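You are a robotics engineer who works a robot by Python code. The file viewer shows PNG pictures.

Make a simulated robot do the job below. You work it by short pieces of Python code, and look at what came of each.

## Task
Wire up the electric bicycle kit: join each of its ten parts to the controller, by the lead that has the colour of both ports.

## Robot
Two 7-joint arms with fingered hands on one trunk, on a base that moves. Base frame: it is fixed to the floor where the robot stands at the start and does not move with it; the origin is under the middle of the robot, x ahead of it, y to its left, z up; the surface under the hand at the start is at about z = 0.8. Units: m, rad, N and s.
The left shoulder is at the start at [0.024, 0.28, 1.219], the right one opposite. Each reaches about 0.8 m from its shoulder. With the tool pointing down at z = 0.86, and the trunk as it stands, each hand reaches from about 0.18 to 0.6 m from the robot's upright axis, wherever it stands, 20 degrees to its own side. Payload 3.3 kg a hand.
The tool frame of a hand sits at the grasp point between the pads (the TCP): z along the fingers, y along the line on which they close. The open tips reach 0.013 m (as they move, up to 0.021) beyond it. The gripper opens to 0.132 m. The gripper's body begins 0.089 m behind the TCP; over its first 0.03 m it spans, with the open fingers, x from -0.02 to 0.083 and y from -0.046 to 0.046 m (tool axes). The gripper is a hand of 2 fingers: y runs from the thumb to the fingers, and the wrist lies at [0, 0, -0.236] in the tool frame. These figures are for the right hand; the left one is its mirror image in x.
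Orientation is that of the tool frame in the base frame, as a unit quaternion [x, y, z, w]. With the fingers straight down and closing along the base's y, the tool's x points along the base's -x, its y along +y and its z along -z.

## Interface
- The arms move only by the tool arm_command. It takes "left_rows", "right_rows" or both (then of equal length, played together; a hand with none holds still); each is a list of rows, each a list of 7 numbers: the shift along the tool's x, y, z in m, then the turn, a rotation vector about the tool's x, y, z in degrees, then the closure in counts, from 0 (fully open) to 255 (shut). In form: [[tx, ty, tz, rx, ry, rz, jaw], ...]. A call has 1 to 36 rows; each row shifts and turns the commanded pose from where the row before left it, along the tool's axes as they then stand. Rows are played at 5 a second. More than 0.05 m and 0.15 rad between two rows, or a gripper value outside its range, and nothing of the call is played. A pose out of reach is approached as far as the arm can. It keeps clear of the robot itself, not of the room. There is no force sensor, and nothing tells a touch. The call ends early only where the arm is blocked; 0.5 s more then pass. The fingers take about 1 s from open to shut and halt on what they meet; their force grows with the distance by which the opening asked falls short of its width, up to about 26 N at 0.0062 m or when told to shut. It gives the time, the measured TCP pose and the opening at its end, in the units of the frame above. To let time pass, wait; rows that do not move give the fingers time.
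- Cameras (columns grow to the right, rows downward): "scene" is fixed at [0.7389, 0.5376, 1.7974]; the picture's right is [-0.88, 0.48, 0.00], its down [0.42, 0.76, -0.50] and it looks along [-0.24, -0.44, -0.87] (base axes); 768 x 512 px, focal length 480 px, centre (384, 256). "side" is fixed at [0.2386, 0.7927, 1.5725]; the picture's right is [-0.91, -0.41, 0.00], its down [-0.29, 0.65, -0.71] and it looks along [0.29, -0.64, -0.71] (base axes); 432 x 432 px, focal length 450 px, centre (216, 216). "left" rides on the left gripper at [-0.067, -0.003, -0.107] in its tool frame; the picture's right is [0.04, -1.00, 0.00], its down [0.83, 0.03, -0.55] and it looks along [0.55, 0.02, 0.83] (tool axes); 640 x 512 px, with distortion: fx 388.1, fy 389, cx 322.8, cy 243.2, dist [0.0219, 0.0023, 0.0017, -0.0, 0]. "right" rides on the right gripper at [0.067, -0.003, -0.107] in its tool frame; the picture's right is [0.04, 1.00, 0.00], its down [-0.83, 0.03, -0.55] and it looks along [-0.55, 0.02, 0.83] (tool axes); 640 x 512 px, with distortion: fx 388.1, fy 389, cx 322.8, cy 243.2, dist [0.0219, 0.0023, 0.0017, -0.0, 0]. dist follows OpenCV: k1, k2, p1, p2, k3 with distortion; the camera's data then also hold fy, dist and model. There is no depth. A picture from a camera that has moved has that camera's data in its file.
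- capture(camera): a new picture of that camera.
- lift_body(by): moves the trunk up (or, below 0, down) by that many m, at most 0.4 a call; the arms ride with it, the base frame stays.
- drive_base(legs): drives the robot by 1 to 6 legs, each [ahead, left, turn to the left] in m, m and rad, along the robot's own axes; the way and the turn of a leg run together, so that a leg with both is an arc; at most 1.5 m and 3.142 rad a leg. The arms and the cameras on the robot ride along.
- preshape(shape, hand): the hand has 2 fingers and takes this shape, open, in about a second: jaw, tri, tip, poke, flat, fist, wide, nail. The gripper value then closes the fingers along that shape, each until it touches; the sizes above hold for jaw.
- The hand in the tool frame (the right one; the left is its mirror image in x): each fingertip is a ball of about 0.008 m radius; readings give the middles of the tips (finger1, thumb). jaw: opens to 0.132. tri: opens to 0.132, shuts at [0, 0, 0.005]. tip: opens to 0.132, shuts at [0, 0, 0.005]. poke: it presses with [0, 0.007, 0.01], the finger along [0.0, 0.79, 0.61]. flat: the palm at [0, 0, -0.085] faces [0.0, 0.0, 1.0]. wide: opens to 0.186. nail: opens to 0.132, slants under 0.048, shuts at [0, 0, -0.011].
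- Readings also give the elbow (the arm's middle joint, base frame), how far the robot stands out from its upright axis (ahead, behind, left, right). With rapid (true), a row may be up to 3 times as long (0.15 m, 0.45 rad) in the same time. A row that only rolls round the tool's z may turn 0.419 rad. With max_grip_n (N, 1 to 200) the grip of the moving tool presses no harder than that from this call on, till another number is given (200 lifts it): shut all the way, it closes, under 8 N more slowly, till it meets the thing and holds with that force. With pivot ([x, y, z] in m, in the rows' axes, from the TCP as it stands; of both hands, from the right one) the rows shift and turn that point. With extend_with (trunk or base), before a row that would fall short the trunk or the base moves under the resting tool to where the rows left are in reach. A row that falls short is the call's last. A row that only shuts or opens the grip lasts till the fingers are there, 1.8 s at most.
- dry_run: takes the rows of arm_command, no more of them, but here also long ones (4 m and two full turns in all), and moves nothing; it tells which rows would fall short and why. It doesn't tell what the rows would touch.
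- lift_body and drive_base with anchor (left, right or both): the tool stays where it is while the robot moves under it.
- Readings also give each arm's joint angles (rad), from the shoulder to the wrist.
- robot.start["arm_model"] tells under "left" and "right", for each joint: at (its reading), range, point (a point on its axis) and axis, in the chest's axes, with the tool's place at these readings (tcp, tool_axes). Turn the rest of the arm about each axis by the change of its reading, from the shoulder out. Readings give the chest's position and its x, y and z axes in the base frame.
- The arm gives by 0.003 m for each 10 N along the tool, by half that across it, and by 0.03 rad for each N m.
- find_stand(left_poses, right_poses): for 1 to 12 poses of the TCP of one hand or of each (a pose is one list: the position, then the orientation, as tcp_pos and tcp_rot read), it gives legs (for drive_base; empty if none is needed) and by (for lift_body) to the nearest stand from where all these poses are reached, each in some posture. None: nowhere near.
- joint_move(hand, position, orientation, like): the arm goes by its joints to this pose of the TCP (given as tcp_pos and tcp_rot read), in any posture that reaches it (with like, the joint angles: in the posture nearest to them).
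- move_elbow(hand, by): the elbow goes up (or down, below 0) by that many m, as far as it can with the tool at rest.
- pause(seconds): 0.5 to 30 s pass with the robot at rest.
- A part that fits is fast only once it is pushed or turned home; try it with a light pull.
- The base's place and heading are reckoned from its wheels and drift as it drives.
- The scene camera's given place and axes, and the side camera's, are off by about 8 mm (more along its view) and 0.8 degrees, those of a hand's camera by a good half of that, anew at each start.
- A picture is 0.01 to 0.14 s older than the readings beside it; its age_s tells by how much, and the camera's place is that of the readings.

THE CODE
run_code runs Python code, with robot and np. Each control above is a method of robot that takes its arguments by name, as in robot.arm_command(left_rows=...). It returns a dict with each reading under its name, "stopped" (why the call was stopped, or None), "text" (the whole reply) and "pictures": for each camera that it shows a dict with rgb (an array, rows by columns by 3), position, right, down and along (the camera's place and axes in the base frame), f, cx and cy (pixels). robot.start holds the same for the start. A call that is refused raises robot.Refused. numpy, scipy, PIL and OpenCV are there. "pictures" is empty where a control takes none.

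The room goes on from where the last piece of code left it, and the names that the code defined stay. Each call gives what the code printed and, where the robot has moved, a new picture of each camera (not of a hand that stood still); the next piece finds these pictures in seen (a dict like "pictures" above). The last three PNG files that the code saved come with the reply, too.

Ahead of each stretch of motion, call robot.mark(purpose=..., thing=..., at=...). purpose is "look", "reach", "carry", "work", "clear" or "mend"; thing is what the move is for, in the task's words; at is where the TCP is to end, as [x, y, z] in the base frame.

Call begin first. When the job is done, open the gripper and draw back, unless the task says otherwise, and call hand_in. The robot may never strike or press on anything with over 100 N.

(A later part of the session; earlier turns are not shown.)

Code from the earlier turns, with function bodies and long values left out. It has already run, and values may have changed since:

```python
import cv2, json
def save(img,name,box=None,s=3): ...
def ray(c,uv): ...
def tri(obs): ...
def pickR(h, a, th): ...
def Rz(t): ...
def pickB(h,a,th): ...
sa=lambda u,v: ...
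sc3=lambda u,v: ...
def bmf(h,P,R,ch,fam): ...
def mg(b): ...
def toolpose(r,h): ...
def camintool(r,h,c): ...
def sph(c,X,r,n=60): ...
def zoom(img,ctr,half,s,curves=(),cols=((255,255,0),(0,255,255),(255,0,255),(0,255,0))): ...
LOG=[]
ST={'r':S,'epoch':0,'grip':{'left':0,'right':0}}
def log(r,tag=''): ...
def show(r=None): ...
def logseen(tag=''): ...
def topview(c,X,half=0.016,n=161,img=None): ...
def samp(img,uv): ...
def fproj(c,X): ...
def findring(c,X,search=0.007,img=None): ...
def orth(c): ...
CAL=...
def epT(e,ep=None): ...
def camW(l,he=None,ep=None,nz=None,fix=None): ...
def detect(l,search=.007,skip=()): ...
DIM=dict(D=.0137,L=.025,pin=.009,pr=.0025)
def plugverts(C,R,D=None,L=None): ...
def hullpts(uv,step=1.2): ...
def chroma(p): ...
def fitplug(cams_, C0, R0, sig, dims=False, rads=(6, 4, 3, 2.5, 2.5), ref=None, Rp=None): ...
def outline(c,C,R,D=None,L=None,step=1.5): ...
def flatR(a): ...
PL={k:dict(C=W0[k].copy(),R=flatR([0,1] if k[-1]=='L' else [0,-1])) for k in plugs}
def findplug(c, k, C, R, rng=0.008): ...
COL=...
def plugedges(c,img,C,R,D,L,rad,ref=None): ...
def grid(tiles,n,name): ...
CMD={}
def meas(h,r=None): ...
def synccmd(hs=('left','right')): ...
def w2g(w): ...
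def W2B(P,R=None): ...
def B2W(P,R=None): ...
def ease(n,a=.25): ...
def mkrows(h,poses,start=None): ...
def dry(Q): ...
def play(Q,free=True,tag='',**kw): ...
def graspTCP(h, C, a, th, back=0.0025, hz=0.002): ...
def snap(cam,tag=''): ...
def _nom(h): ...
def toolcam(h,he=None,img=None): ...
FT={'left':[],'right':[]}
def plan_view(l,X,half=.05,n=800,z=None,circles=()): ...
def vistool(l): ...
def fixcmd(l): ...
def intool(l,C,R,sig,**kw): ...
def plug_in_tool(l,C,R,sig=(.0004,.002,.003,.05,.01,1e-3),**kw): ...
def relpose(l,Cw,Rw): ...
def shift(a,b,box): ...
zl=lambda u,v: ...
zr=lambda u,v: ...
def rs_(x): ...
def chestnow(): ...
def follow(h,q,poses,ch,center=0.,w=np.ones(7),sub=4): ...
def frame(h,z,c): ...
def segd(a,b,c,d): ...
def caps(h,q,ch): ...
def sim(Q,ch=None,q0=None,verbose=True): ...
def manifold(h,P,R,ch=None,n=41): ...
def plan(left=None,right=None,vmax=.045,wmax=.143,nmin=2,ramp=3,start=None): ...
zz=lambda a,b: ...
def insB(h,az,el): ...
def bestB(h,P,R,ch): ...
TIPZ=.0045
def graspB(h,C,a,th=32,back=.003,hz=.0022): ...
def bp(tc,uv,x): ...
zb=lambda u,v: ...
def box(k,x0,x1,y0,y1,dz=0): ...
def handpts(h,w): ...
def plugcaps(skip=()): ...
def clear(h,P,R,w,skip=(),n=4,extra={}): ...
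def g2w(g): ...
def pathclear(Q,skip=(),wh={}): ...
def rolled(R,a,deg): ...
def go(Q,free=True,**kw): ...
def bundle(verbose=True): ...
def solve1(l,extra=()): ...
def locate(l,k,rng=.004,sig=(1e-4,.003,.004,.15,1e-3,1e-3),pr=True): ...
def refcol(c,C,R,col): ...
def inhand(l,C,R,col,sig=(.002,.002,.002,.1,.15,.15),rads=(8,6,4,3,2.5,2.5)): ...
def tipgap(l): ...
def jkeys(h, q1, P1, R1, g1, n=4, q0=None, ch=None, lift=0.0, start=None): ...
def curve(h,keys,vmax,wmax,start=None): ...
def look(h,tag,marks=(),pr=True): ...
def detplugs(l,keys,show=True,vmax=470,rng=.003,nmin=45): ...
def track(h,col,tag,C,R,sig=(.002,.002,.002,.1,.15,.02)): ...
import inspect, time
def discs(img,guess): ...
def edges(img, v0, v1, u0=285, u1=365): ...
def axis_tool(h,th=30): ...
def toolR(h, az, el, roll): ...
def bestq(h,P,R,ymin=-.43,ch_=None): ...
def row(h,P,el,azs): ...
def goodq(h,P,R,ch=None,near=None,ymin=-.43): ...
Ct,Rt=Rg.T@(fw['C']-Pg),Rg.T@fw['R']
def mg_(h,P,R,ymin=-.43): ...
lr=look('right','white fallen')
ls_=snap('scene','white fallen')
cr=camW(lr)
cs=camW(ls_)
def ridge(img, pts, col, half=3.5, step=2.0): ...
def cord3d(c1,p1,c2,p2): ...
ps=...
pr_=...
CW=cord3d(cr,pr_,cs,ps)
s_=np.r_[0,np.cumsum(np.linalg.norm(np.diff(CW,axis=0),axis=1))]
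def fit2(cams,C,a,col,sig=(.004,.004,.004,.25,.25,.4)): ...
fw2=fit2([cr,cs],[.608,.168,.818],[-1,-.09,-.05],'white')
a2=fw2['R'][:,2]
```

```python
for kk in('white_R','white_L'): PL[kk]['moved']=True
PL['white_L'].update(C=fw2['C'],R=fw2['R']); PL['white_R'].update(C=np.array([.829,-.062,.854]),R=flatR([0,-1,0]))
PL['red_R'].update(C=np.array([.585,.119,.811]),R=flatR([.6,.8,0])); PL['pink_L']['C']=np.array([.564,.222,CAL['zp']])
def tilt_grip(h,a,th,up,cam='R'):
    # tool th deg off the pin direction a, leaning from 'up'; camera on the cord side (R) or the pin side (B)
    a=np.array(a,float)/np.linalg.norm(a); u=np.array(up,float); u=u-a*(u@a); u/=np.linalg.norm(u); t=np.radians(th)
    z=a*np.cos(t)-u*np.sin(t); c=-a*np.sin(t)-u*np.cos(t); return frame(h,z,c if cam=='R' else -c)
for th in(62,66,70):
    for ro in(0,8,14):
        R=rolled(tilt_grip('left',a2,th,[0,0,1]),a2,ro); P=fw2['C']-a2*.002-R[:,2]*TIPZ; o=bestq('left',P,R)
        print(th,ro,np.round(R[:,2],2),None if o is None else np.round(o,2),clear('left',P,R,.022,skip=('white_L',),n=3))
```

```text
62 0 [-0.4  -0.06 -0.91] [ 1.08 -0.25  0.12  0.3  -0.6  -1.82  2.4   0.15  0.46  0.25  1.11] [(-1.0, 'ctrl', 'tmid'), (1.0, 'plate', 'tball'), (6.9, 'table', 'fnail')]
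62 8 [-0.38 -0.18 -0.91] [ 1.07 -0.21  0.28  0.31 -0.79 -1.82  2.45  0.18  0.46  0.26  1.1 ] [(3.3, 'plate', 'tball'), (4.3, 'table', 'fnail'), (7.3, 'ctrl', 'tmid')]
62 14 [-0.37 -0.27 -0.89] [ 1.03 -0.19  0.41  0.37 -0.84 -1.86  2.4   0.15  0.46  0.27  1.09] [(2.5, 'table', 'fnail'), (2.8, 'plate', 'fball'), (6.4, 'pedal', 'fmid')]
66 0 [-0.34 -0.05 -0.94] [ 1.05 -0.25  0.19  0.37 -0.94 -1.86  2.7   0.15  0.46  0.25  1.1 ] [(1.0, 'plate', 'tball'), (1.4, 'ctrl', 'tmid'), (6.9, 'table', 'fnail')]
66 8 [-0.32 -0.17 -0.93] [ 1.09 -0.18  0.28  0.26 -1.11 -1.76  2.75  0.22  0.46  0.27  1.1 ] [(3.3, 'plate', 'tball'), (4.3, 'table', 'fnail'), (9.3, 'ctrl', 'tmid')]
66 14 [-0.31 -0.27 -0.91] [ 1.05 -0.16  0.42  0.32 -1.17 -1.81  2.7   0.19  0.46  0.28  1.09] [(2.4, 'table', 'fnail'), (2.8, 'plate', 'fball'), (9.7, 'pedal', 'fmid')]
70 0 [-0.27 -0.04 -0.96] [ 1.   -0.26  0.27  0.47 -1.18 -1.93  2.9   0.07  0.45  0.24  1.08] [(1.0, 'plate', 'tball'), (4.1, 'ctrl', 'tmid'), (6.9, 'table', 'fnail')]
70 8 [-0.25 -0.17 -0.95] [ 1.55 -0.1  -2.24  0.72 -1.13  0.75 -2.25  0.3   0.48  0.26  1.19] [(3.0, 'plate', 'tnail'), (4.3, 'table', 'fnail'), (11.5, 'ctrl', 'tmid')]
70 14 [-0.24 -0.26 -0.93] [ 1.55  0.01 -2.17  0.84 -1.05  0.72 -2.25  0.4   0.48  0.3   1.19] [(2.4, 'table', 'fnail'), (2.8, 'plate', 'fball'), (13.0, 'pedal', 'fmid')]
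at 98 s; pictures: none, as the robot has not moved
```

```python
Rg=rolled(tilt_grip('left',a2,108,[0,0,1],'B'),a2,6); Pg=fw2['C']+a2*.001-Rg[:,2]*TIPZ
print(np.round(Rg,2),clear('left',Pg,Rg,.022,skip=('white_L',),n=4))
Ph=Pg-Rg[:,2]*.035; q1=goodq('left',Ph,Rg,near=np.array(ST['r']['left_joint angles'])); print(np.round(q1,2)); manifold('left',Pg,Rg,n=21)
synccmd(('left',))
KL=jkeys('left',q1,Ph-Rg[:,2]*.03,Rg,w2g(.022),n=4)+[(Ph,Rg,w2g(.022))]
print([np.round(x[0],3).tolist() for x in KL])
Q=plan(left=KL); sim(Q); pathclear(Q,skip=('white_L',))
```

```text
[[ 0.91  0.13  0.39]
 [ 0.16 -0.99 -0.04]
 [ 0.38  0.1  -0.92]] [(2.2, 'plate', 'fnail'), (4.7, 'table', 'tnail'), (20.4, 'pink_L.rel', 'tknuck'), (25.3, 'pink_L', 'tknuck')]
[ 1.57  0.3  -1.88  1.92 -1.19 -0.52  1.6 ]
[[ 0.22 -0.04 -0.41  1.87 -0.24 -1.67 -0.9   0.34  0.28  0.27  0.94  1.75]
 [ 0.27  0.04 -0.61  1.87  0.28 -1.67 -1.2   0.34  0.29  0.29  0.94  1.77]
 [ 0.22 -0.14 -0.22  1.84 -0.75 -1.69 -0.6   0.26  0.29  0.24  0.94  2.01]
 [ 0.36  0.09 -0.81  1.83  0.78 -1.69 -1.5   0.31  0.31  0.3   0.95  2.07]
 [ 0.27 -0.27 -0.02  1.77 -1.26 -1.75 -0.3   0.13  0.3   0.22  0.95  2.58]
 [ 0.49  0.11 -1.01  1.76  1.3  -1.76 -1.8   0.17  0.34  0.31  0.96  2.68]
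 [ 1.55  0.26 -1.99  1.8  -1.02 -0.52  1.5   0.44  0.47  0.36  1.19  2.  ]
 [ 1.89 -0.06 -2.56  1.85 -0.52 -0.35  1.8   0.    0.48  0.28  1.28  2.55]]
[[0.621, -0.114, 1.239], [0.582, -0.113, 1.067], [0.578, -0.004, 0.923], [0.58, 0.171, 0.881], [0.592, 0.169, 0.853]]
left rows 21 err 0.0000 margin 0.16 (row 17 q5) end [1.54, 0.3, -1.85, 1.92, -1.21, -0.53, 1.59] elbow y 0.32..0.38 zmin 1.07
arm gap min -0.038 at row 8, end 0.197
left least clearance ((34.6, 'pink_L.rel', 'tnail'), 20) end (34.6, 'pink_L.rel', 'tnail')
at 98 s; pictures: none, as the robot has not moved
```

```python
for i,p in enumerate(([.665,.045,1.25],[.63,.095,1.11],[.59,.145,.975])): KL[i]=(np.array(p),KL[i][1],KL[i][2])
Q=plan(left=KL); e=sim(Q); pathclear(Q,skip=('white_L',))
d=dry(Q); print(d['text'])
```

```text
left rows 21 err 0.0000 margin 0.15 (row 17 q5) end [1.55, 0.3, -1.86, 1.92, -1.2, -0.53, 1.59] elbow y 0.33..0.48 zmin 1.07
arm gap min 0.140 at row 9, end 0.197
left least clearance ((34.6, 'pink_L.rel', 'tnail'), 20) end (34.6, 'pink_L.rel', 'tnail')
every row is in reach
left fingertips at the last pose, as now bent (base frame): [[0.595, 0.162, 0.849], [0.593, 0.172, 0.849]]
at 98 s; pictures: scene, left, side
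```

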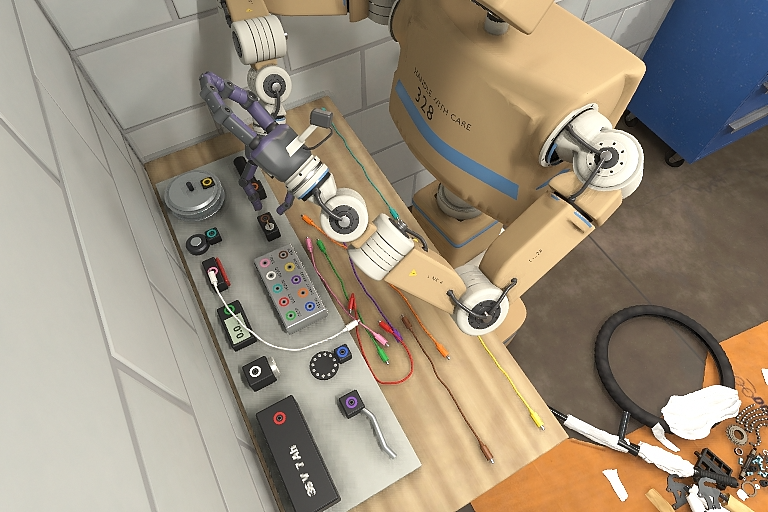

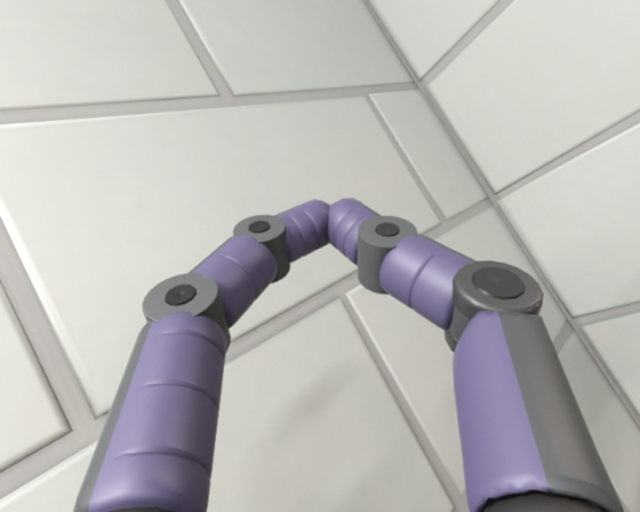

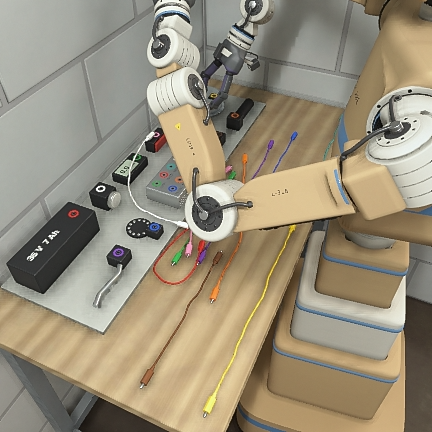

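```python
robot.mark(purpose='mend',thing='white lead',at=Pg.tolist())
r=play(Q)
l=look('left','hover white_L'); lr=look('right','watch')
c=camW(l); cr=camW(lr)
fw2=fitplug([c,cr],fw2['C'],fw2['R'],[.003,.003,.003,.1,.1,.4],rads=(6,4,3,2.5,2.5),ref=refcol(c,fw2['C'],fw2['R'],'white')); print(np.round(fw2['C'],4),np.round(fw2['R'][:,2],3),fw2['n'],fw2['med'],np.round(fw2['sd']*1e3,1))
grid([zoom(c['rgb'],fproj(c,fw2['C']),80,5,[outline(c,fw2['C'],fw2['R'])]),zoom(cr['rgb'],fproj(cr,fw2['C']),80,5,[outline(cr,fw2['C'],fw2['R'])])],2,'a.png')
```

```text
left meas-cmd mm [-1.4 -3.7 -1.5] mrad [-0.9  1.   5.5] w 0.0221 q [1.54, 0.28, -1.87, 1.92, -1.2, -0.55, 1.62]
left marks ['c_purple', 'c_teal'] [] err 0.19 nz [ 0.5 -0.4  1.1 -0.7 -1.  -0.5]
right marks ['c_yellow', 'c_purple', 'c_orange', 'c_blue', 'c_pink', 'c_white', 'c_teal', 'c_red', 'c_green', 'p_white', 'p_red', 'p_blue', 'p_purple'] [] err 0.22 nz [-0.7 -1.5 -1.3 -0.1  2.5 -2.6]
[0.6078 0.1667 0.8186] [-0.989 -0.15   0.009] 86 0.11125603432113862 [ 0.2  0.1  0.4  8.9 27.9 34.1]
at 104 s; pictures: scene, left, side, a.png
```

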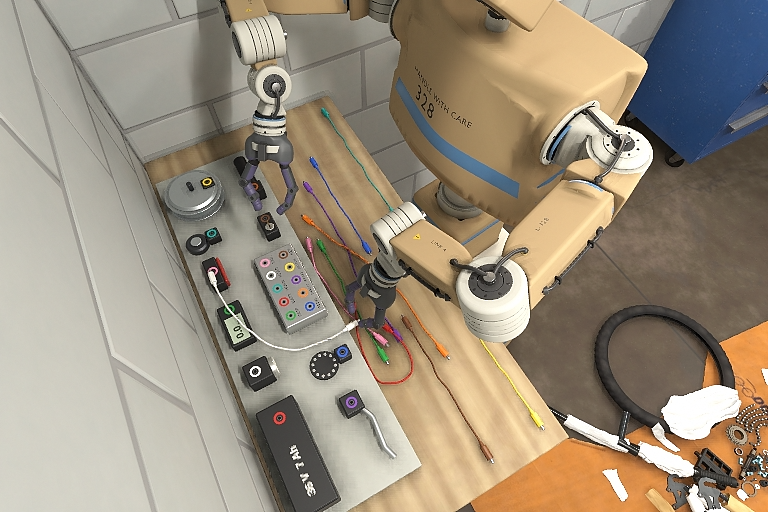

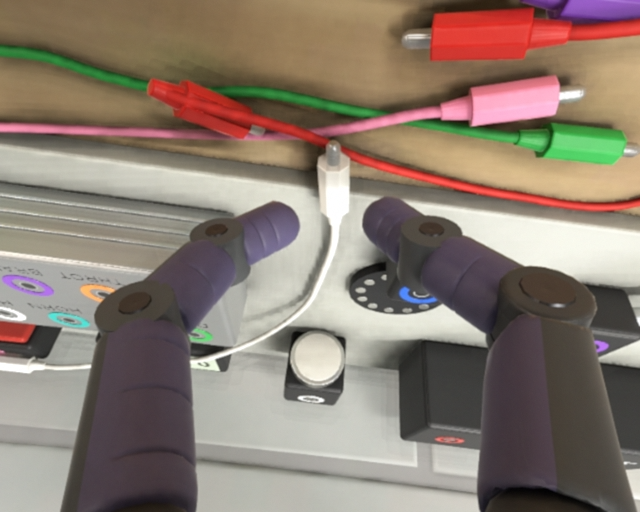

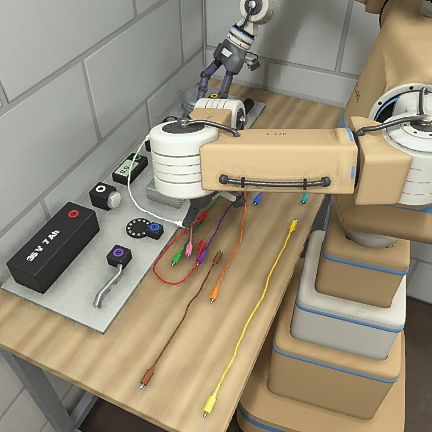

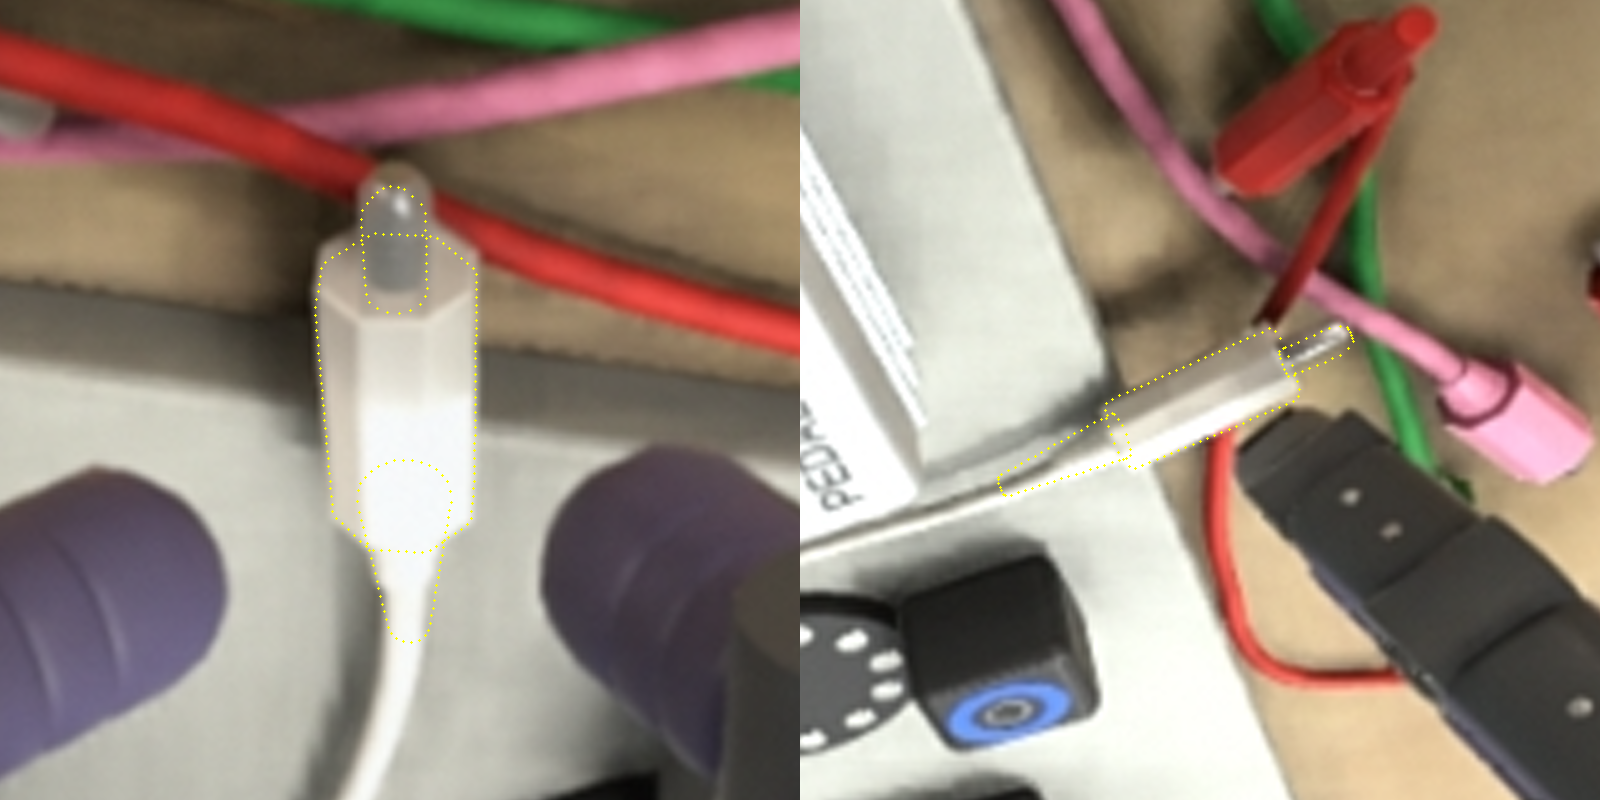

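```python
fixcmd(l); Cw=np.array([.6078,.1667,.8175]); a2=np.array([-.987,-.15,-.05]); a2/=np.linalg.norm(a2)
Rg=rolled(tilt_grip('left',a2,108,[0,0,1],'B'),a2,2); Pg=Cw+a2*.001-Rg[:,2]*(TIPZ-.0005)
Q=plan(left=[(Pg,Rg,w2g(.018))],vmax=.016); r=play(Q,free=False)
l=look('left','at white_L'); lr=look('right','watch'); c=camW(l); cr=camW(lr)
f_=fitplug([c,cr],Cw,fw2['R'],[.002,.002,.002,.1,.1,.2],rads=(6,4,3,2.5,2.5),ref=refcol(c,Cw,fw2['R'],'white'))
P,R=vistool(l); print('plug',np.round(f_['C'],4),np.round(f_['R'][:,2],3),'in tool mm',np.round((R.T@(f_['C']-P)-[0,0,TIPZ])*1e3,1))
tips=[P+R@[0,s*.017,TIPZ] for s in(1,-1)]
grid([zoom(c['rgb'],fproj(c,Cw),80,5,[outline(c,f_['C'],f_['R'])]+[sph(c,t,.008) for t in tips]),zoom(cr['rgb'],fproj(cr,Cw),50,8,[outline(cr,f_['C'],f_['R'])]+[sph(cr,t,.008) for t in tips])],2,'a.png')
```

```text
left vis-cmd mm [ 0.8 -1.5 -0.6] mrad [-0.8 -0.1  2.9]
left meas-cmd mm [0.7 1.2 1.5] mrad [ 2.6 -2.3 -6.3] w 0.0185 q [1.48, 0.2, -1.91, 1.73, -1.18, -0.52, 1.52]
left marks ['c_orange', 'p_blue'] [] err 0.11 nz [-1.3  0.4  1.5  0.3 -0.6 -0.1]
right marks ['c_yellow', 'c_purple', 'c_orange', 'c_blue', 'c_pink', 'c_white', 'c_teal', 'c_red', 'c_green', 'p_red', 'p_blue', 'p_purple'] [] err 0.22 nz [-0.7 -1.5 -1.3 -0.   2.3 -2.5]
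plug [0.6076 0.1671 0.8186] [-0.989 -0.149  0.005] in tool mm [ 1.   0.5 -0.3]
at 105 s; pictures: scene, left, side, a.png
```

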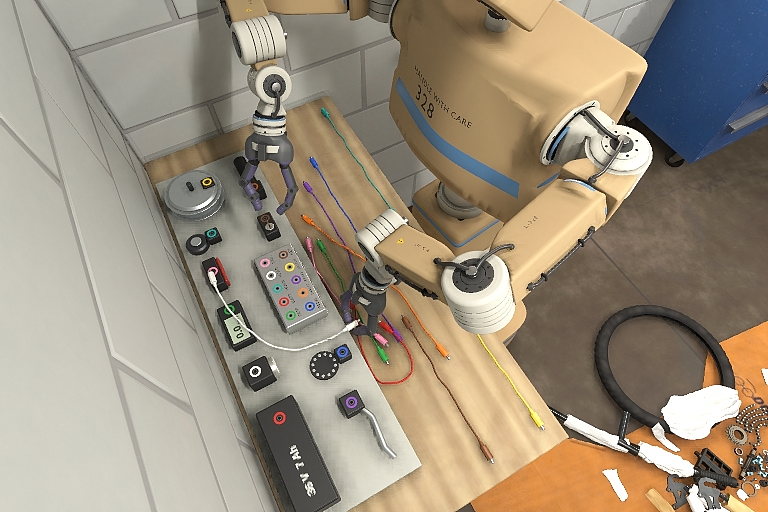

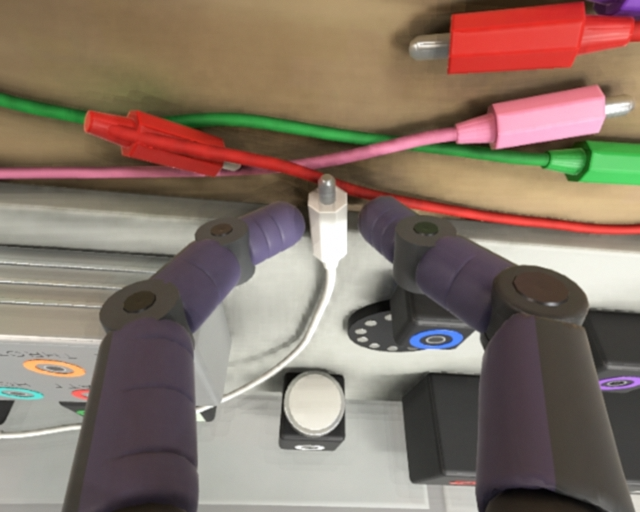

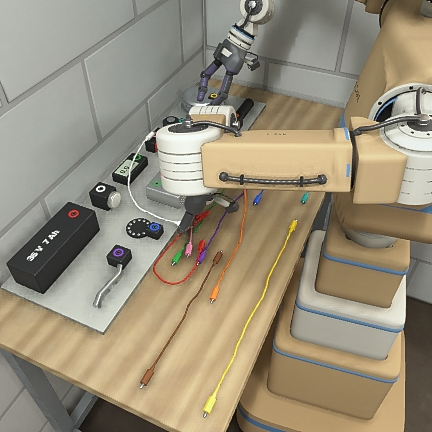

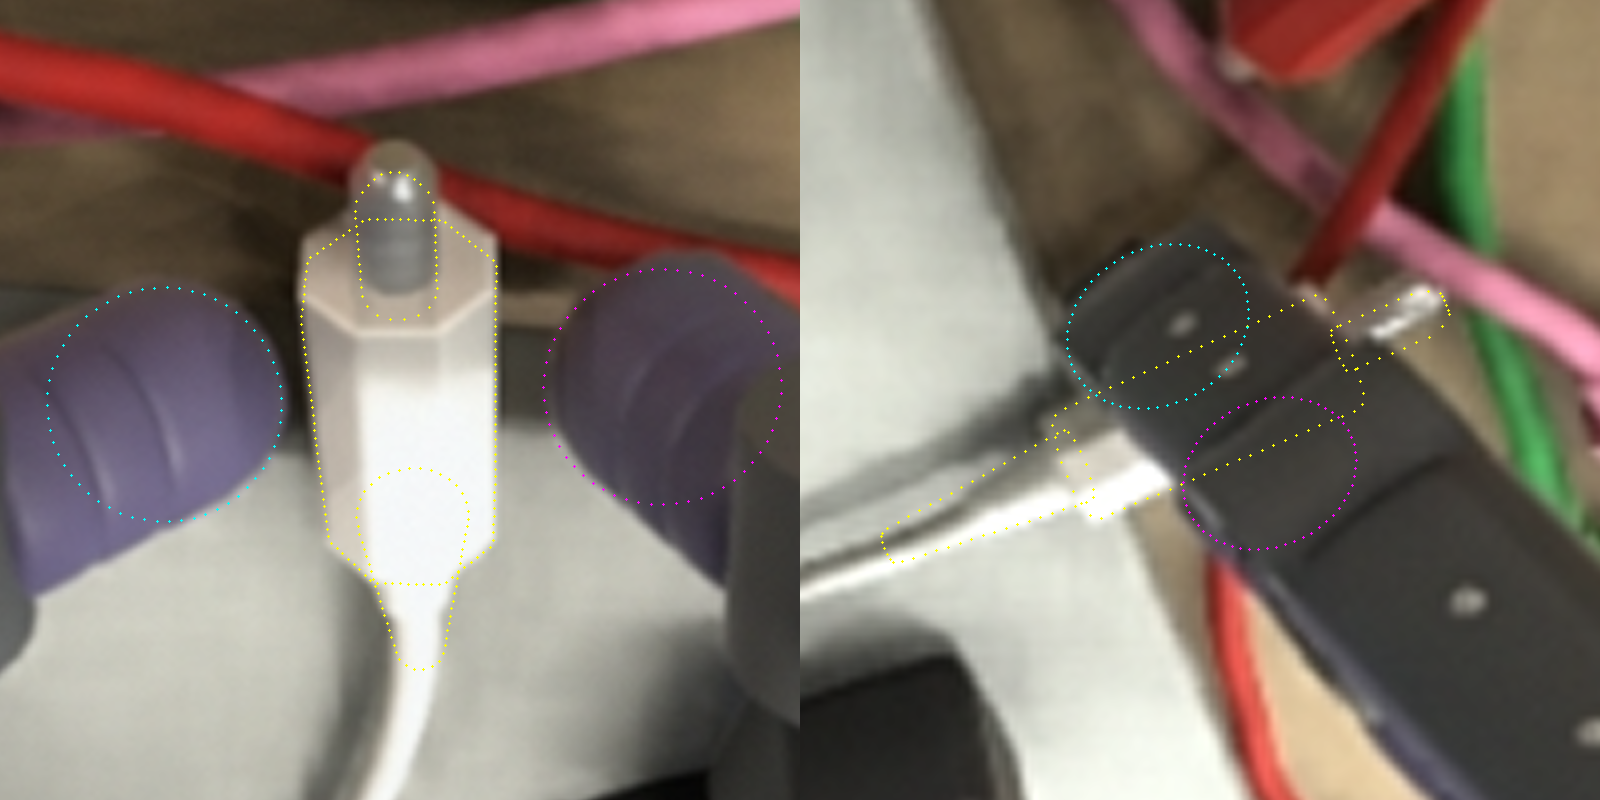

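```python
from scipy.ndimage import gaussian_filter1d
DM=dict(D=.0121,L=.0254,pin=.0097,pr=.0025,c0=.0042,c1=.0027,cl=.009)
_a=np.radians(22.5+45*np.arange(8)); OV=np.c_[np.cos(_a),np.sin(_a)]/np.cos(np.radians(22.5))
def model_pts(o,dm,dens=.0012):
    # o: camera in the plug's frame. gives edge points, tangents and kinds, all in the plug's frame
    r,L=dm['D']/2,dm['L']/2; V=OV*r; fn=np.c_[np.cos(_a+np.pi/8),np.sin(_a+np.pi/8)]; vis=fn@o[:2]>r; X=[];T=[];K=[]
    def seg(A,B,k,n,lo=.12):
        A,B=np.array(A),np.array(B); t=np.linspace(lo,1-lo,n)[:,None]; X.append(A+(B-A)*t); T.append(np.tile(B-A,(n,1))); K.extend([k]*n)
    for i in range(8):
        if vis[i] or vis[i-1]: seg([*V[i],-L],[*V[i],L],1 if vis[i] and vis[i-1] else 0,16,.04)
        for s in(1,-1):
            e=s*o[2]>L
            if vis[i] or e: seg([*V[i],s*L],[*V[(i+1)%8],s*L],1 if vis[i] and e else 0,4,.2)
    d=np.linalg.norm(o[:2]); ph=np.arctan2(o[1],o[0]); pr=dm['pr']; zc=L+dm['pin']-pr
    for s in(1,-1):
        b=ph+s*np.arccos(min(pr/d,1)); u=np.array([np.cos(b),np.sin(b)]); seg([*(u*pr),L],[*(u*pr),zc],2,7,.08); seg([*(u*dm['c0']),-L],[*(u*dm['c1']),-L-dm['cl']],3,6,.12)
    Cc=np.array([0,0,zc]); v=Cc-o; Ld=np.linalg.norm(v); v/=Ld; e1=np.array([0,0,1.])-v*v[2]; e1/=np.linalg.norm(e1); e2=np.cross(v,e1); t=np.radians(np.linspace(-80,80,11))[:,None]
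    X.append(Cc-v*pr*pr/Ld+pr*(np.cos(t)*e1+np.sin(t)*e2)); T.append(-np.sin(t)*e1+np.cos(t)*e2); K.extend([2]*11)
    X=np.vstack(X);T=np.vstack(T);K=np.array(K); T/=np.linalg.norm(T,axis=1)[:,None]
    # hidden by the plug's own parts
    v=o-X; v/=np.linalg.norm(v,axis=1)[:,None]; Y=X[:,None]+v[:,None]*np.linspace(.0003,.03,40)[None,:,None]; rr=np.linalg.norm(Y[...,:2],axis=2); z=Y[...,2]
    body=((Y[...,:2]@fn.T).max(2)<r+.0003)&(np.abs(z)<L+.0003); pin=(rr<pr+.0005)&(z>L)&(z<L+dm['pin']); con=(z<-L)&(rr<np.interp(-z-L,[0,dm['cl'],dm['cl']+.001,.03],[dm['c0'],dm['c1'],.002,.003])+.0005)
    hid=np.where(K<2,(pin|con).any(1),body.any(1)); return X,T,K,~hid
def fingercaps(h,w,P=np.zeros(3),R=np.eye(3)):
    hp,nm=handpts(h,w); m=np.array([n[1:] in('ball','dist','knuck','link','mid') for n in nm]); return np.c_[P+hp[m,:3]@R.T,hp[m,3]]
def pfit(cams,C0,R0,sig=(.002,.002,.002,.1,.1,.3),rads=(5,3,2,1.6,1.6),occ=None,dims=False,dm=None):
    dm=dict(dm or DM); keys=list(dm); x=np.zeros(6+len(keys)); sg=np.r_[sig,[.001 if dims else 1e-7]*len(keys)]; imgs=[c['rgb'].astype(np.float32) for c in cams]
    un=lambda x:(C0+R0@(x*sg)[:3],R0@cv2.Rodrigues((x*sg)[3:6].copy())[0],{k:dm[k]+(x*sg)[6+i] for i,k in enumerate(keys)})
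    free=np.arange(len(x)) if dims else np.arange(6)
    for rad in rads:
        C,R,d_=un(x); A=[];B=[];Wt=[];E=[]
        for c,im in zip(cams,imgs):
            o=R.T@(c['position']-C); X,T,K,ok=model_pts(o,d_); Xw=C+X@R.T; p=fproj(c,Xw); t=fproj(c,Xw+T@R.T*1e-4)-p; t/=np.linalg.norm(t,axis=1)[:,None]+1e-12; n=np.c_[-t[:,1],t[:,0]]
            ok&=(p[:,0]>6)&(p[:,0]<im.shape[1]-7)&(p[:,1]>6)&(p[:,1]<im.shape[0]-7)
            if occ is not None:
                v=Xw-c['position']; Ln=np.linalg.norm(v,axis=1); v/=Ln[:,None]; q=occ[:,:3]-c['position']; al=v@q.T; ds=np.sqrt(np.maximum((q**2).sum(1)-al**2,0))
                ok&=~((ds<occ[:,3]+.001)&(al<Ln[:,None]+.004)).any(1)
            s=np.arange(-rad-1,rad+1.01,.25); pr=sum(samp(im,p[:,None]+s[None,:,None]*n[:,None]+k*t[:,None]) for k in(-.8,0,.8))/3
            g=np.linalg.norm(gaussian_filter1d(pr,1.6,axis=1,order=1,mode='nearest'),axis=2)*4
            pk=np.zeros_like(g,bool); pk[:,1:-1]=(g[:,1:-1]>g[:,:-2])&(g[:,1:-1]>=g[:,2:]); scv=np.where(pk&(np.abs(s)<=rad),np.minimum(g,40)**.7*np.exp(-.5*(s/(.8*rad))**2),0); j=np.clip(scv.argmax(1),1,len(s)-2); i=np.arange(len(j))
            g0,g1,g2=g[i,j-1],g[i,j],g[i,j+1]; off=s[j]+.25*np.clip(.5*(g0-g2)/(g0-2*g1+g2-1e-9),-1,1); ok&=(scv.max(1)>0)&(g1>5)
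            J=np.zeros((len(X),len(x)))
            for k in free:
                y=x.copy(); y[k]+=1e-3; C2,R2,d2=un(y); X2=model_pts(o,d2)[0] if k>=6 else X
                if len(X2)==len(X): J[:,k]=((fproj(c,C2+X2@R2.T)-p)*n).sum(1)/1e-3
            w=np.minimum(g1/20,1)*np.array([1,.7,1,.6])[K]; A.append(J[ok]);B.append(off[ok]);Wt.append(w[ok]);E.append((p[ok]+off[ok,None]*n[ok]))
        A=np.vstack(A);B=np.concatenate(B);Wt=np.concatenate(Wt); dx=np.zeros(len(x))
        for it in range(8):
            e=B-A@dx; w=Wt/(1+(e/(max(rad/5,.3)*(3 if it<2 else 1)))**2)/.6**2; H=(A.T*w)@A+np.eye(len(x)); dx=np.linalg.solve(H,A.T@(w*B)-x)
        x=x+dx
    C,R,d_=un(x); e=B-A@dx
    return dict(C=C,R=R,dm=d_,n=len(e),good=int((np.abs(e)<.4).sum()),med=float(np.median(np.abs(e))) if len(e) else 9,E=E,sd=(np.sqrt(np.diag(np.linalg.inv(H)))*sg)[:6])
def poutl(c,C,R,dm=None):
    X,T,K,ok=model_pts(R.T@(c['position']-C),dm or DM); return fproj(c,C+X[ok]@R.T)
def ptile(c,f,half=56,s=4): return zoom(c['rgb'],fproj(c,f['C']),half,s,[poutl(c,f['C'],f['R'],f.get('dm'))])
t0=time.time(); tl=[]
R0=f_['R']@cv2.Rodrigues(np.array([0,0,0.]))[0]
for nm,C_,R_,cams in (('white',Cw,flatR(a2),[c]),('redA',np.array([.547,.197,.808]),flatR([.3,-.95,0]),[c]),('pinkL',np.array([.564,.222,.8065]),flatR([-.42,1,0]),[c])):
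    if nm!='white': C_=findplug(c,'red_L' if nm=='redA' else 'pink_L',C_,R_,.008)
    g=pfit(cams,C_,R_,(.002,.003,.003,.15,.15,.2),rads=(9,6,4,3,2,1.6,1.6),occ=fingercaps('left',.018,P,R)); g2=pfit(cams,g['C'],g['R'],(.0003,.003,.003,.15,.15,.2),occ=fingercaps('left',.018,P,R),dims=True)
    print(nm,np.round(g['C'],4),np.round(g['R'][:,2],3),g['good'],g['n'],round(g['med'],2),np.round(g['sd']*1e3,1),{k:round(v*1e3,2) for k,v in g2['dm'].items()},g2['good']); tl.append(ptile(c,g,(100,56),4))
    if nm=='white': gw=g
print(time.time()-t0); grid(tl,2,'a.png')
```

```text
white [0.6051 0.1668 0.8195] [-0.987 -0.147 -0.059] 112 130 0.15 [ 0.3  0.   0.4  2.7  7.3 10.3] {'D': np.float64(12.15), 'L': np.float64(25.25), 'pin': np.float64(9.43), 'pr': np.float64(2.54), 'c0': np.float64(4.2), 'c1': np.float64(2.7), 'cl': np.float64(9.0)} 116
redA [0.5439 0.2003 0.8106] [ 0.277 -0.944 -0.179] 86 132 0.25 [0.2 0.1 0.1 5.6 7.3 9.1] {'D': np.float64(12.12), 'L': np.float64(25.43), 'pin': np.float64(9.16), 'pr': np.float64(2.67), 'c0': np.float64(4.11), 'c1': np.float64(2.62), 'cl': np.float64(8.99)} 111
pinkL [0.5643 0.2206 0.8085] [-0.327  0.945 -0.009] 76 111 0.23 [ 0.3  0.3  0.1  7.2  7.4 14.3] {'D': np.float64(12.19), 'L': np.float64(25.28), 'pin': np.float64(9.47), 'pr': np.float64(1.89), 'c0': np.float64(4.17), 'c1': np.float64(2.84), 'cl': np.float64(9.02)} 94
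0.6482706069946289
at 105 s; pictures: a.png
```

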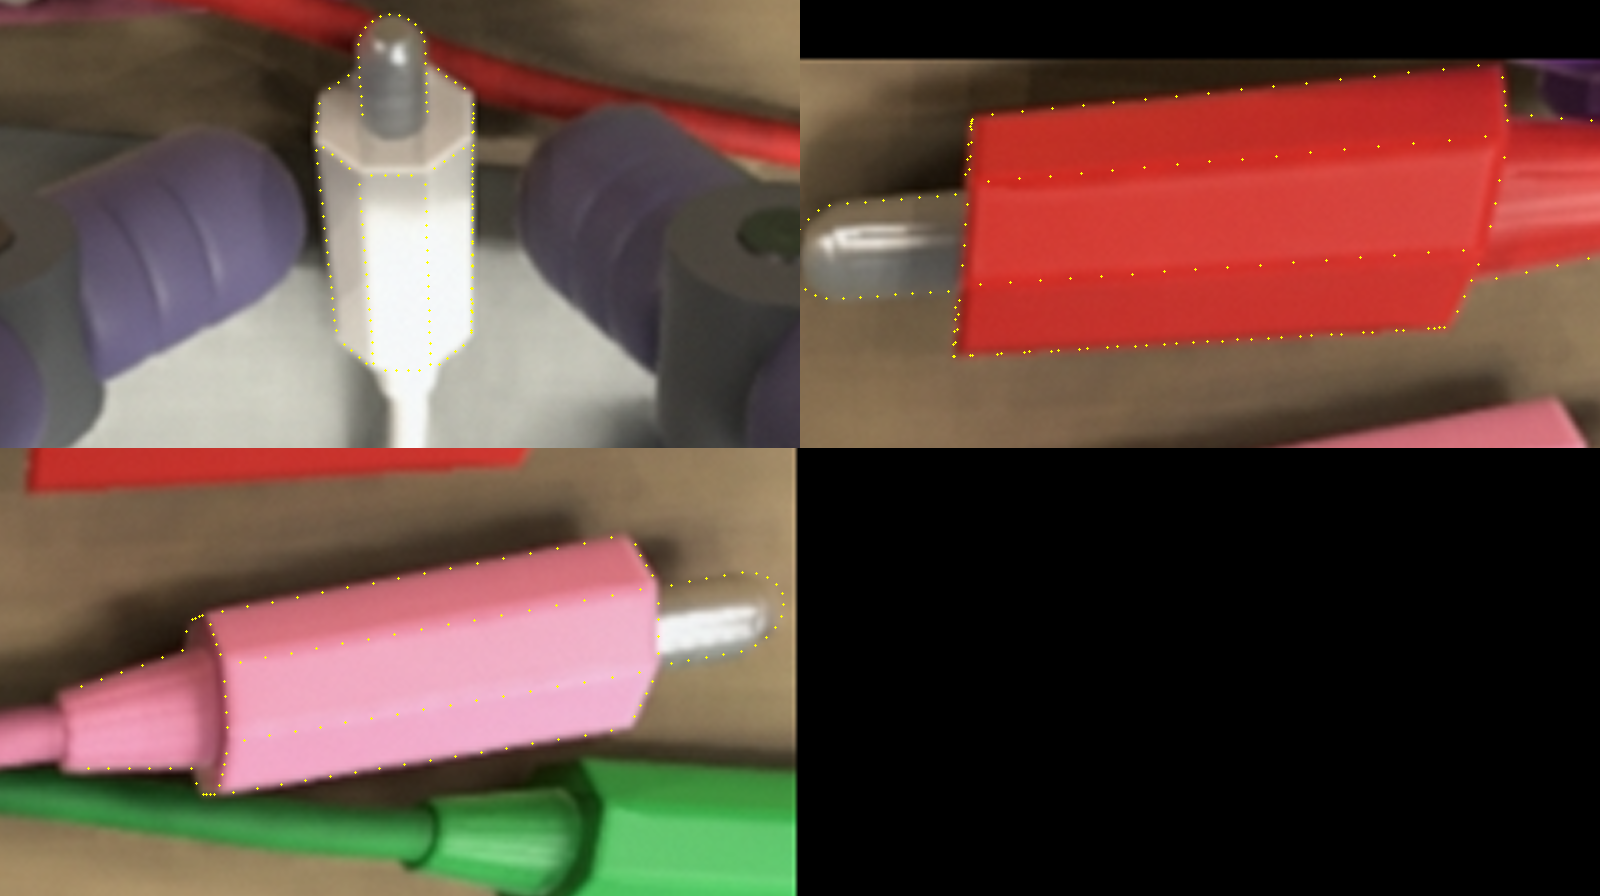

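```python
Lh=[x for x in LOG if x['tag']=='hover white_L'][-1]; La=l; Lr=[x for x in LOG if x['tag']=='white fallen' and x['cam']=='right'][-1]
cams3=[camW(Lh),camW(La),camW(Lr)]
for nm,C_,R_ in (('white',gw['C'],gw['R']),('pinkL',g['C'],g['R'])):
    for cc in (cams3,cams3[1:],[cams3[0],cams3[2]]):
        g2=pfit(cc,C_,R_,(.003,.003,.003,.1,.1,.2),rads=(7,5,4,3,2,2,1.6,1.6),dims=True)
        print(nm,len(cc),np.round(g2['C'],4),np.round(g2['R'][:,2],3),g2['good'],g2['n'],{k:round(float(v)*1e3,2) for k,v in g2['dm'].items()})
# plugs seen at known height while the pads rest on the table
for tag,h,k,C_,R_ in (('lower','left','white',Ct,Rt),):
    pass
for i,h in ((41,'right'),(42,'right'),(43,'right'),(46,'right'),(51,'right'),(52,'right'),(31,'left'),(33,'left'),(34,'left')):
    tc=toolcam(h,img=LOG[i]['c']['rgb']); th=49 if i in(52,31,33,34) else 30; a_=axis_tool(h,th); u=np.cross([0,1.,0],a_)*(1 if h=='right' else -1); R_=np.array([u,np.cross(a_,u),a_]).T
    g=pfit([tc],np.array([0,0,TIPZ])-.002*u+.001*a_,R_,(.003,.003,.003,.1,.1,.2),rads=(7,5,3,2,1.6,1.6),occ=fingercaps(h,.016 if i in(41,31) else .008))
    a_=g['R'][:,2]; u=np.cross([0,1.,0],a_)*(1 if h=='right' else -1); d=g['C']-[0,0,TIPZ]
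    print(i,LOG[i]['tag'],'up %.1f side %.1f along %.1f'%(d@u*1e3,d[1]*1e3,d@a_*1e3),'theta %.1f'%np.degrees(np.arctan2(abs(a_[0]),a_[2])),'roll %.1f'%np.degrees(np.arcsin(g['R'][1,0])),g['good'],g['n'])
for x in [x for x in LOG if x['cam']=='left' and x['tag'] in('at white_R','lower','shut','up','up+1s','hang+1s')]:
    h='left'; tc=toolcam(h,img=x['c']['rgb']); a_=axis_tool(h,28); u=-np.cross([0,1.,0],a_); R_=np.array([u,np.cross(a_,u),a_]).T
    g=pfit([tc],np.array([0,0,TIPZ])-.001*u+.001*a_,R_,(.003,.003,.003,.1,.1,.2),rads=(7,5,3,2,1.6,1.6),occ=fingercaps(h,.016 if x['tag'] in('at white_R','lower') else .008))
    a_=g['R'][:,2]; u=-np.cross([0,1.,0],a_); d=g['C']-[0,0,TIPZ]
    print(x['tag'],'up %.1f side %.1f along %.1f'%(d@u*1e3,d[1]*1e3,d@a_*1e3),'theta %.1f'%np.degrees(np.arctan2(abs(a_[0]),a_[2])),'roll %.1f'%np.degrees(np.arcsin(g['R'][1,0])),g['good'],g['n'])
```

```text
white 3 [0.6079 0.167  0.8174] [-0.987 -0.145 -0.073] 235 425 {'D': 12.54, 'L': 25.82, 'pin': 9.65, 'pr': 2.61, 'c0': 4.29, 'c1': 3.04, 'cl': 9.05}
white 2 [0.608  0.1671 0.8174] [-0.987 -0.147 -0.072] 221 292 {'D': 12.49, 'L': 25.93, 'pin': 9.65, 'pr': 2.61, 'c0': 4.35, 'c1': 2.96, 'cl': 9.04}
white 2 [0.608  0.1666 0.8177] [-0.986 -0.149 -0.069] 189 294 {'D': 12.47, 'L': 25.83, 'pin': 9.77, 'pr': 2.6, 'c0': 4.43, 'c1': 2.86, 'cl': 9.03}
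pinkL 3 [0.5662 0.2226 0.8058] [-0.331  0.943  0.   ] 258 392 {'D': 12.54, 'L': 26.07, 'pin': 8.28, 'pr': 1.57, 'c0': 4.3, 'c1': 3.0, 'cl': 9.04}
pinkL 2 [0.5663 0.2226 0.8057] [-0.33   0.944 -0.001] 218 274 {'D': 12.54, 'L': 26.1, 'pin': 9.12, 'pr': 1.68, 'c0': 4.29, 'c1': 2.97, 'cl': 9.04}
pinkL 2 [0.5663 0.2219 0.8062] [-0.324  0.946 -0.001] 174 266 {'D': 12.55, 'L': 25.88, 'pin': 8.93, 'pr': 1.19, 'c0': 4.29, 'c1': 2.94, 'cl': 9.04}
41 open up -2.0 side 0.4 along 1.1 theta 26.0 roll -6.4 94 146
42 closed up -0.3 side -0.7 along -0.7 theta 26.1 roll -6.4 71 110
43 up 1cm up -0.2 side -0.6 along -0.3 theta 25.7 roll -6.1 76 112
46 z+0.15 up -1.2 side -0.6 along 0.7 theta 28.1 roll -6.6 83 104
51 row9 up -1.4 side -0.5 along 0.7 theta 30.3 roll -1.9 90 109
52 row17 up -3.3 side -0.2 along 1.7 theta 49.8 roll -0.9 71 109
31 at pink_R c up -1.1 side -1.2 along 1.2 theta 46.0 roll 0.2 75 118
33 lifted up -1.4 side -0.6 along 0.9 theta 47.5 roll -1.7 72 106
34 held 2s up -1.4 side -0.6 along 0.9 theta 47.3 roll -1.9 70 109
at white_R up 1.1 side 0.3 along 0.1 theta 25.0 roll 3.4 102 121
lower up 0.9 side 0.7 along 0.9 theta 25.2 roll 3.0 103 118
shut up 0.7 side -0.9 along 0.2 theta 26.2 roll 1.1 70 99
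up up 0.7 side -0.8 along 0.5 theta 25.9 roll -2.0 65 98
up+1s up 0.7 side -0.8 along 0.5 theta 25.8 roll -1.9 68 103
hang+1s up 0.8 side -0.5 along 0.6 theta 25.6 roll -4.6 57 88
at 105 s; pictures: none, as the robot has not moved
```

```python
DM=dict(D=.0125,L=.0259,pin=.0097,pr=.0026,c0=.0043,c1=.00295,cl=.009); DIM.update(D=.0125,L=.0259,pr=.0026)
def gripframe(h,th):
    a_=axis_tool(h,th); u=np.cross([0,1.,0],a_)*(1 if h=='right' else -1); return np.array([u,np.cross(a_,u),a_]).T
def gripinfo(h,g):
    a_=g['R'][:,2]; u=np.cross([0,1.,0],a_)*(1 if h=='right' else -1); u/=np.linalg.norm(u); d=g['C']-[0,0,TIPZ]; ro=np.degrees(np.arctan2(g['R'][1,0],g['R'][:,0]@u)); ro=(ro+22.5)%45-22.5
    return 'up %.1f side %.1f along %.1f theta %.1f yaw %.1f roll %.1f (%d/%d)'%(d@u*1e3,d[1]*1e3,d@a_*1e3,np.degrees(np.arctan2(a_[0]*(1 if h=='right' else -1),a_[2])),np.degrees(np.arcsin(a_[1])),ro,g['good'],g['n'])
LL=[(LOG[i],49 if i in(52,31,33,34) else 29) for i in(41,42,43,44,45,46,51,52,31,32,33,34)]+[(x,28) for x in LOG if x['cam']=='left' and x['tag'] in('at white_R','lower','shut','up','up+1s','hang+1s')]
tl=[]
for x,th in LL:
    h=x['cam']; tc=toolcam(h,img=x['c']['rgb']); R_=gripframe(h,th); op=x['tag'] in('open','at pink_R c','at white_R','lower')
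    g=pfit([tc],np.array([0,0,TIPZ])-.003*R_[:,0]+.002*R_[:,2],R_,(.003,.003,.003,.1,.03,.2),rads=(7,5,3,2,1.6,1.6),occ=fingercaps(h,.016 if op else .008)); print(x['tag'].ljust(12),gripinfo(h,g)); tl.append(ptile(tc,g,(30,60),3))
grid(tl,9,'a.png')
c=camW(La); g=pfit([c,camW(Lr)],np.array([.608,.167,.8174]),gw['R'],rads=(4,3,2,1.6)); P,R=vistool(La); print(np.round(g['C'],4),np.round((R.T@(g['C']-P)-[0,0,TIPZ])*1e3,1),np.round(R.T@g['R'][:,2],2), 'tips z',(P+R[:,2]*TIPZ)[2]); gw=g
print(FT)
```

```text
open         up -5.6 side 0.3 along 3.3 theta 27.8 yaw -0.3 roll 3.7 (105/146)
closed       up -3.6 side -0.6 along 1.1 theta 27.6 yaw 0.2 roll -6.4 (77/103)
up 1cm       up -3.7 side -0.5 along 1.7 theta 27.2 yaw -0.0 roll -6.3 (73/104)
z+0.04       up -5.0 side -0.7 along 2.6 theta 28.6 yaw 0.8 roll -6.6 (70/101)
z+0.09       up -4.6 side -0.6 along 2.5 theta 29.0 yaw 0.2 roll -6.4 (72/101)
z+0.15       up -4.6 side -0.5 along 2.5 theta 29.2 yaw 0.3 roll -6.7 (78/101)
row9         up -4.5 side -0.5 along 2.3 theta 31.1 yaw 0.6 roll -2.2 (81/101)
row17        up -5.8 side -0.2 along 2.1 theta 50.2 yaw 4.7 roll -1.5 (63/108)
at pink_R c  up -4.6 side -1.2 along 1.9 theta 47.6 yaw -3.0 roll 0.6 (85/116)
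closed       up -1.8 side -0.6 along 2.6 theta 29.8 yaw -1.9 roll 0.3 (54/94)
lifted       up -4.4 side -0.6 along 1.5 theta 48.1 yaw -0.8 roll -1.7 (81/105)
held 2s      up -4.5 side -0.6 along 1.5 theta 48.1 yaw -0.7 roll -1.9 (80/106)
at white_R   up -2.4 side 0.4 along 2.4 theta 26.4 yaw 0.1 roll 3.3 (102/119)
lower        up -2.9 side 0.7 along 3.1 theta 27.5 yaw 0.1 roll 3.0 (103/119)
shut         up -2.7 side -0.9 along 2.3 theta 27.4 yaw 0.4 roll 1.3 (72/99)
up           up -2.5 side -0.8 along 2.5 theta 27.0 yaw 0.4 roll 0.2 (65/93)
up+1s        up -2.6 side -0.8 along 2.6 theta 26.9 yaw 0.4 roll 0.2 (69/96)
hang+1s      up -2.5 side -0.6 along 2.6 theta 27.0 yaw 0.6 roll -4.3 (60/89)
[0.608  0.1671 0.8174] [1.  0.5 1. ] [-0.96  0.   -0.29] tips z 0.8179096558535006
{'left': [(array([0.    , 0.0196, 0.005 ]), array([272.48352042, 224.1129942 ])), (array([ 0.    , -0.0196,  0.005 ]), array([388.22883939, 221.03512837])), (array([0.   , 0.074, 0.005]), array([113.7, 233.5])), (array([ 0.   , -0.074,  0.005]), array([553.3, 215.8]))], 'right': [(array([0.   , 0.074, 0.005]), array([547.2, 236.4])), (array([ 0.   , -0.074,  0.005]), array([ 98. , 218.2]))]}
at 105 s; pictures: a.png
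```

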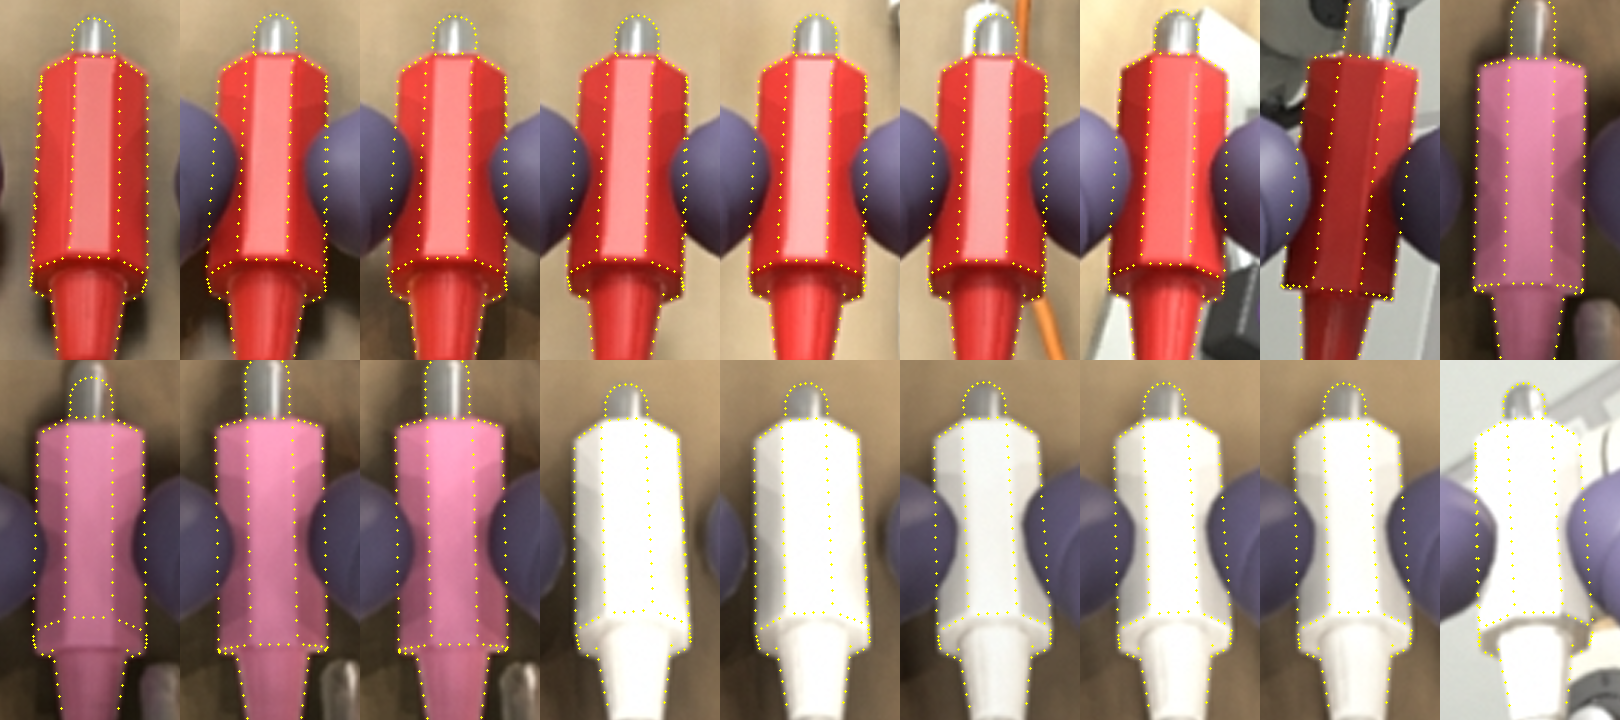

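```python
P0_,R0_=CMD['left']; Pc=P0_+[0,0,-.0007]
KL=[(Pc+[0,0,.04],R0_,255),(np.array([.66,.15,.99]),insB('left',-10,62),255),(np.array([.765,.06,1.16]),insB('left',-35,52),255)]
g_=ST['grip']['left']; ST['grip']['left']=255; Q=plan(left=KL,vmax=.03,start={'left':(Pc,R0_)}); ST['grip']['left']=g_
e=sim(Q); pathclear(Q,skip=('white_L',))
for az in(30,50):
  for el in(35,45,55): print(az,el,np.round(bestq('right',[.79,.04,.98],insB('right',az,el)),2),np.round(bestq('right',[.70,.06,1.12],insB('right',az,el)),2) if bestq('right',[.70,.06,1.12],insB('right',az,el)) is not None else None)
```

```text
left rows 17 err 0.0000 margin 0.18 (row 3 q5) end [2.07, 0.03, -1.7, 1.05, -1.06, 0.25, 0.45] elbow y 0.29..0.36 zmin 1.19
arm gap min 0.144 at row 8, end 0.153
left least clearance ((7.5, 'plate', 'fnail'), 0) end (104.3, 'wall', 'tnail')
30 35 [ 0.7   0.06 -0.58  1.61 -0.45 -1.16 -0.8   0.46  0.47 -0.25  1.01] [ 2.21  0.11 -1.9   1.93 -1.   -0.47  1.45  0.47  0.51 -0.25  1.38]
30 45 [ 1.45  0.22 -1.41  1.4  -1.   -0.65  0.5   0.47  0.56 -0.27  1.19] [ 2.24  0.09 -1.88  1.77 -1.   -0.18  1.35  0.46  0.51 -0.24  1.39]
30 55 [ 1.71  0.08 -1.74  1.19 -1.01 -0.24  0.7   0.46  0.56 -0.23  1.25] [ 2.28  0.02 -1.92  1.57 -1.    0.12  1.25  0.42  0.5  -0.22  1.4 ]
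50 35 [ 0.81  0.12 -0.4   1.43 -1.   -0.8  -0.7   0.46  0.5  -0.27  1.04] [ 1.75  0.43 -1.41  1.92 -1.01 -0.44  0.65  0.45  0.56 -0.33  1.27]
50 45 [ 1.28  0.3  -1.1   1.31 -1.   -0.45 -0.1   0.46  0.55 -0.3   1.15] [ 1.98  0.33 -1.61  1.76 -1.   -0.16  0.75  0.46  0.54 -0.3   1.33]
50 55 [ 1.6   0.18 -1.53  1.11 -1.01 -0.12  0.15  0.46  0.56 -0.26  1.22] [ 2.18  0.18 -1.84  1.57 -0.92  0.17  0.8   0.54  0.52 -0.27  1.38]
at 105 s; pictures: none, as the robot has not moved
```

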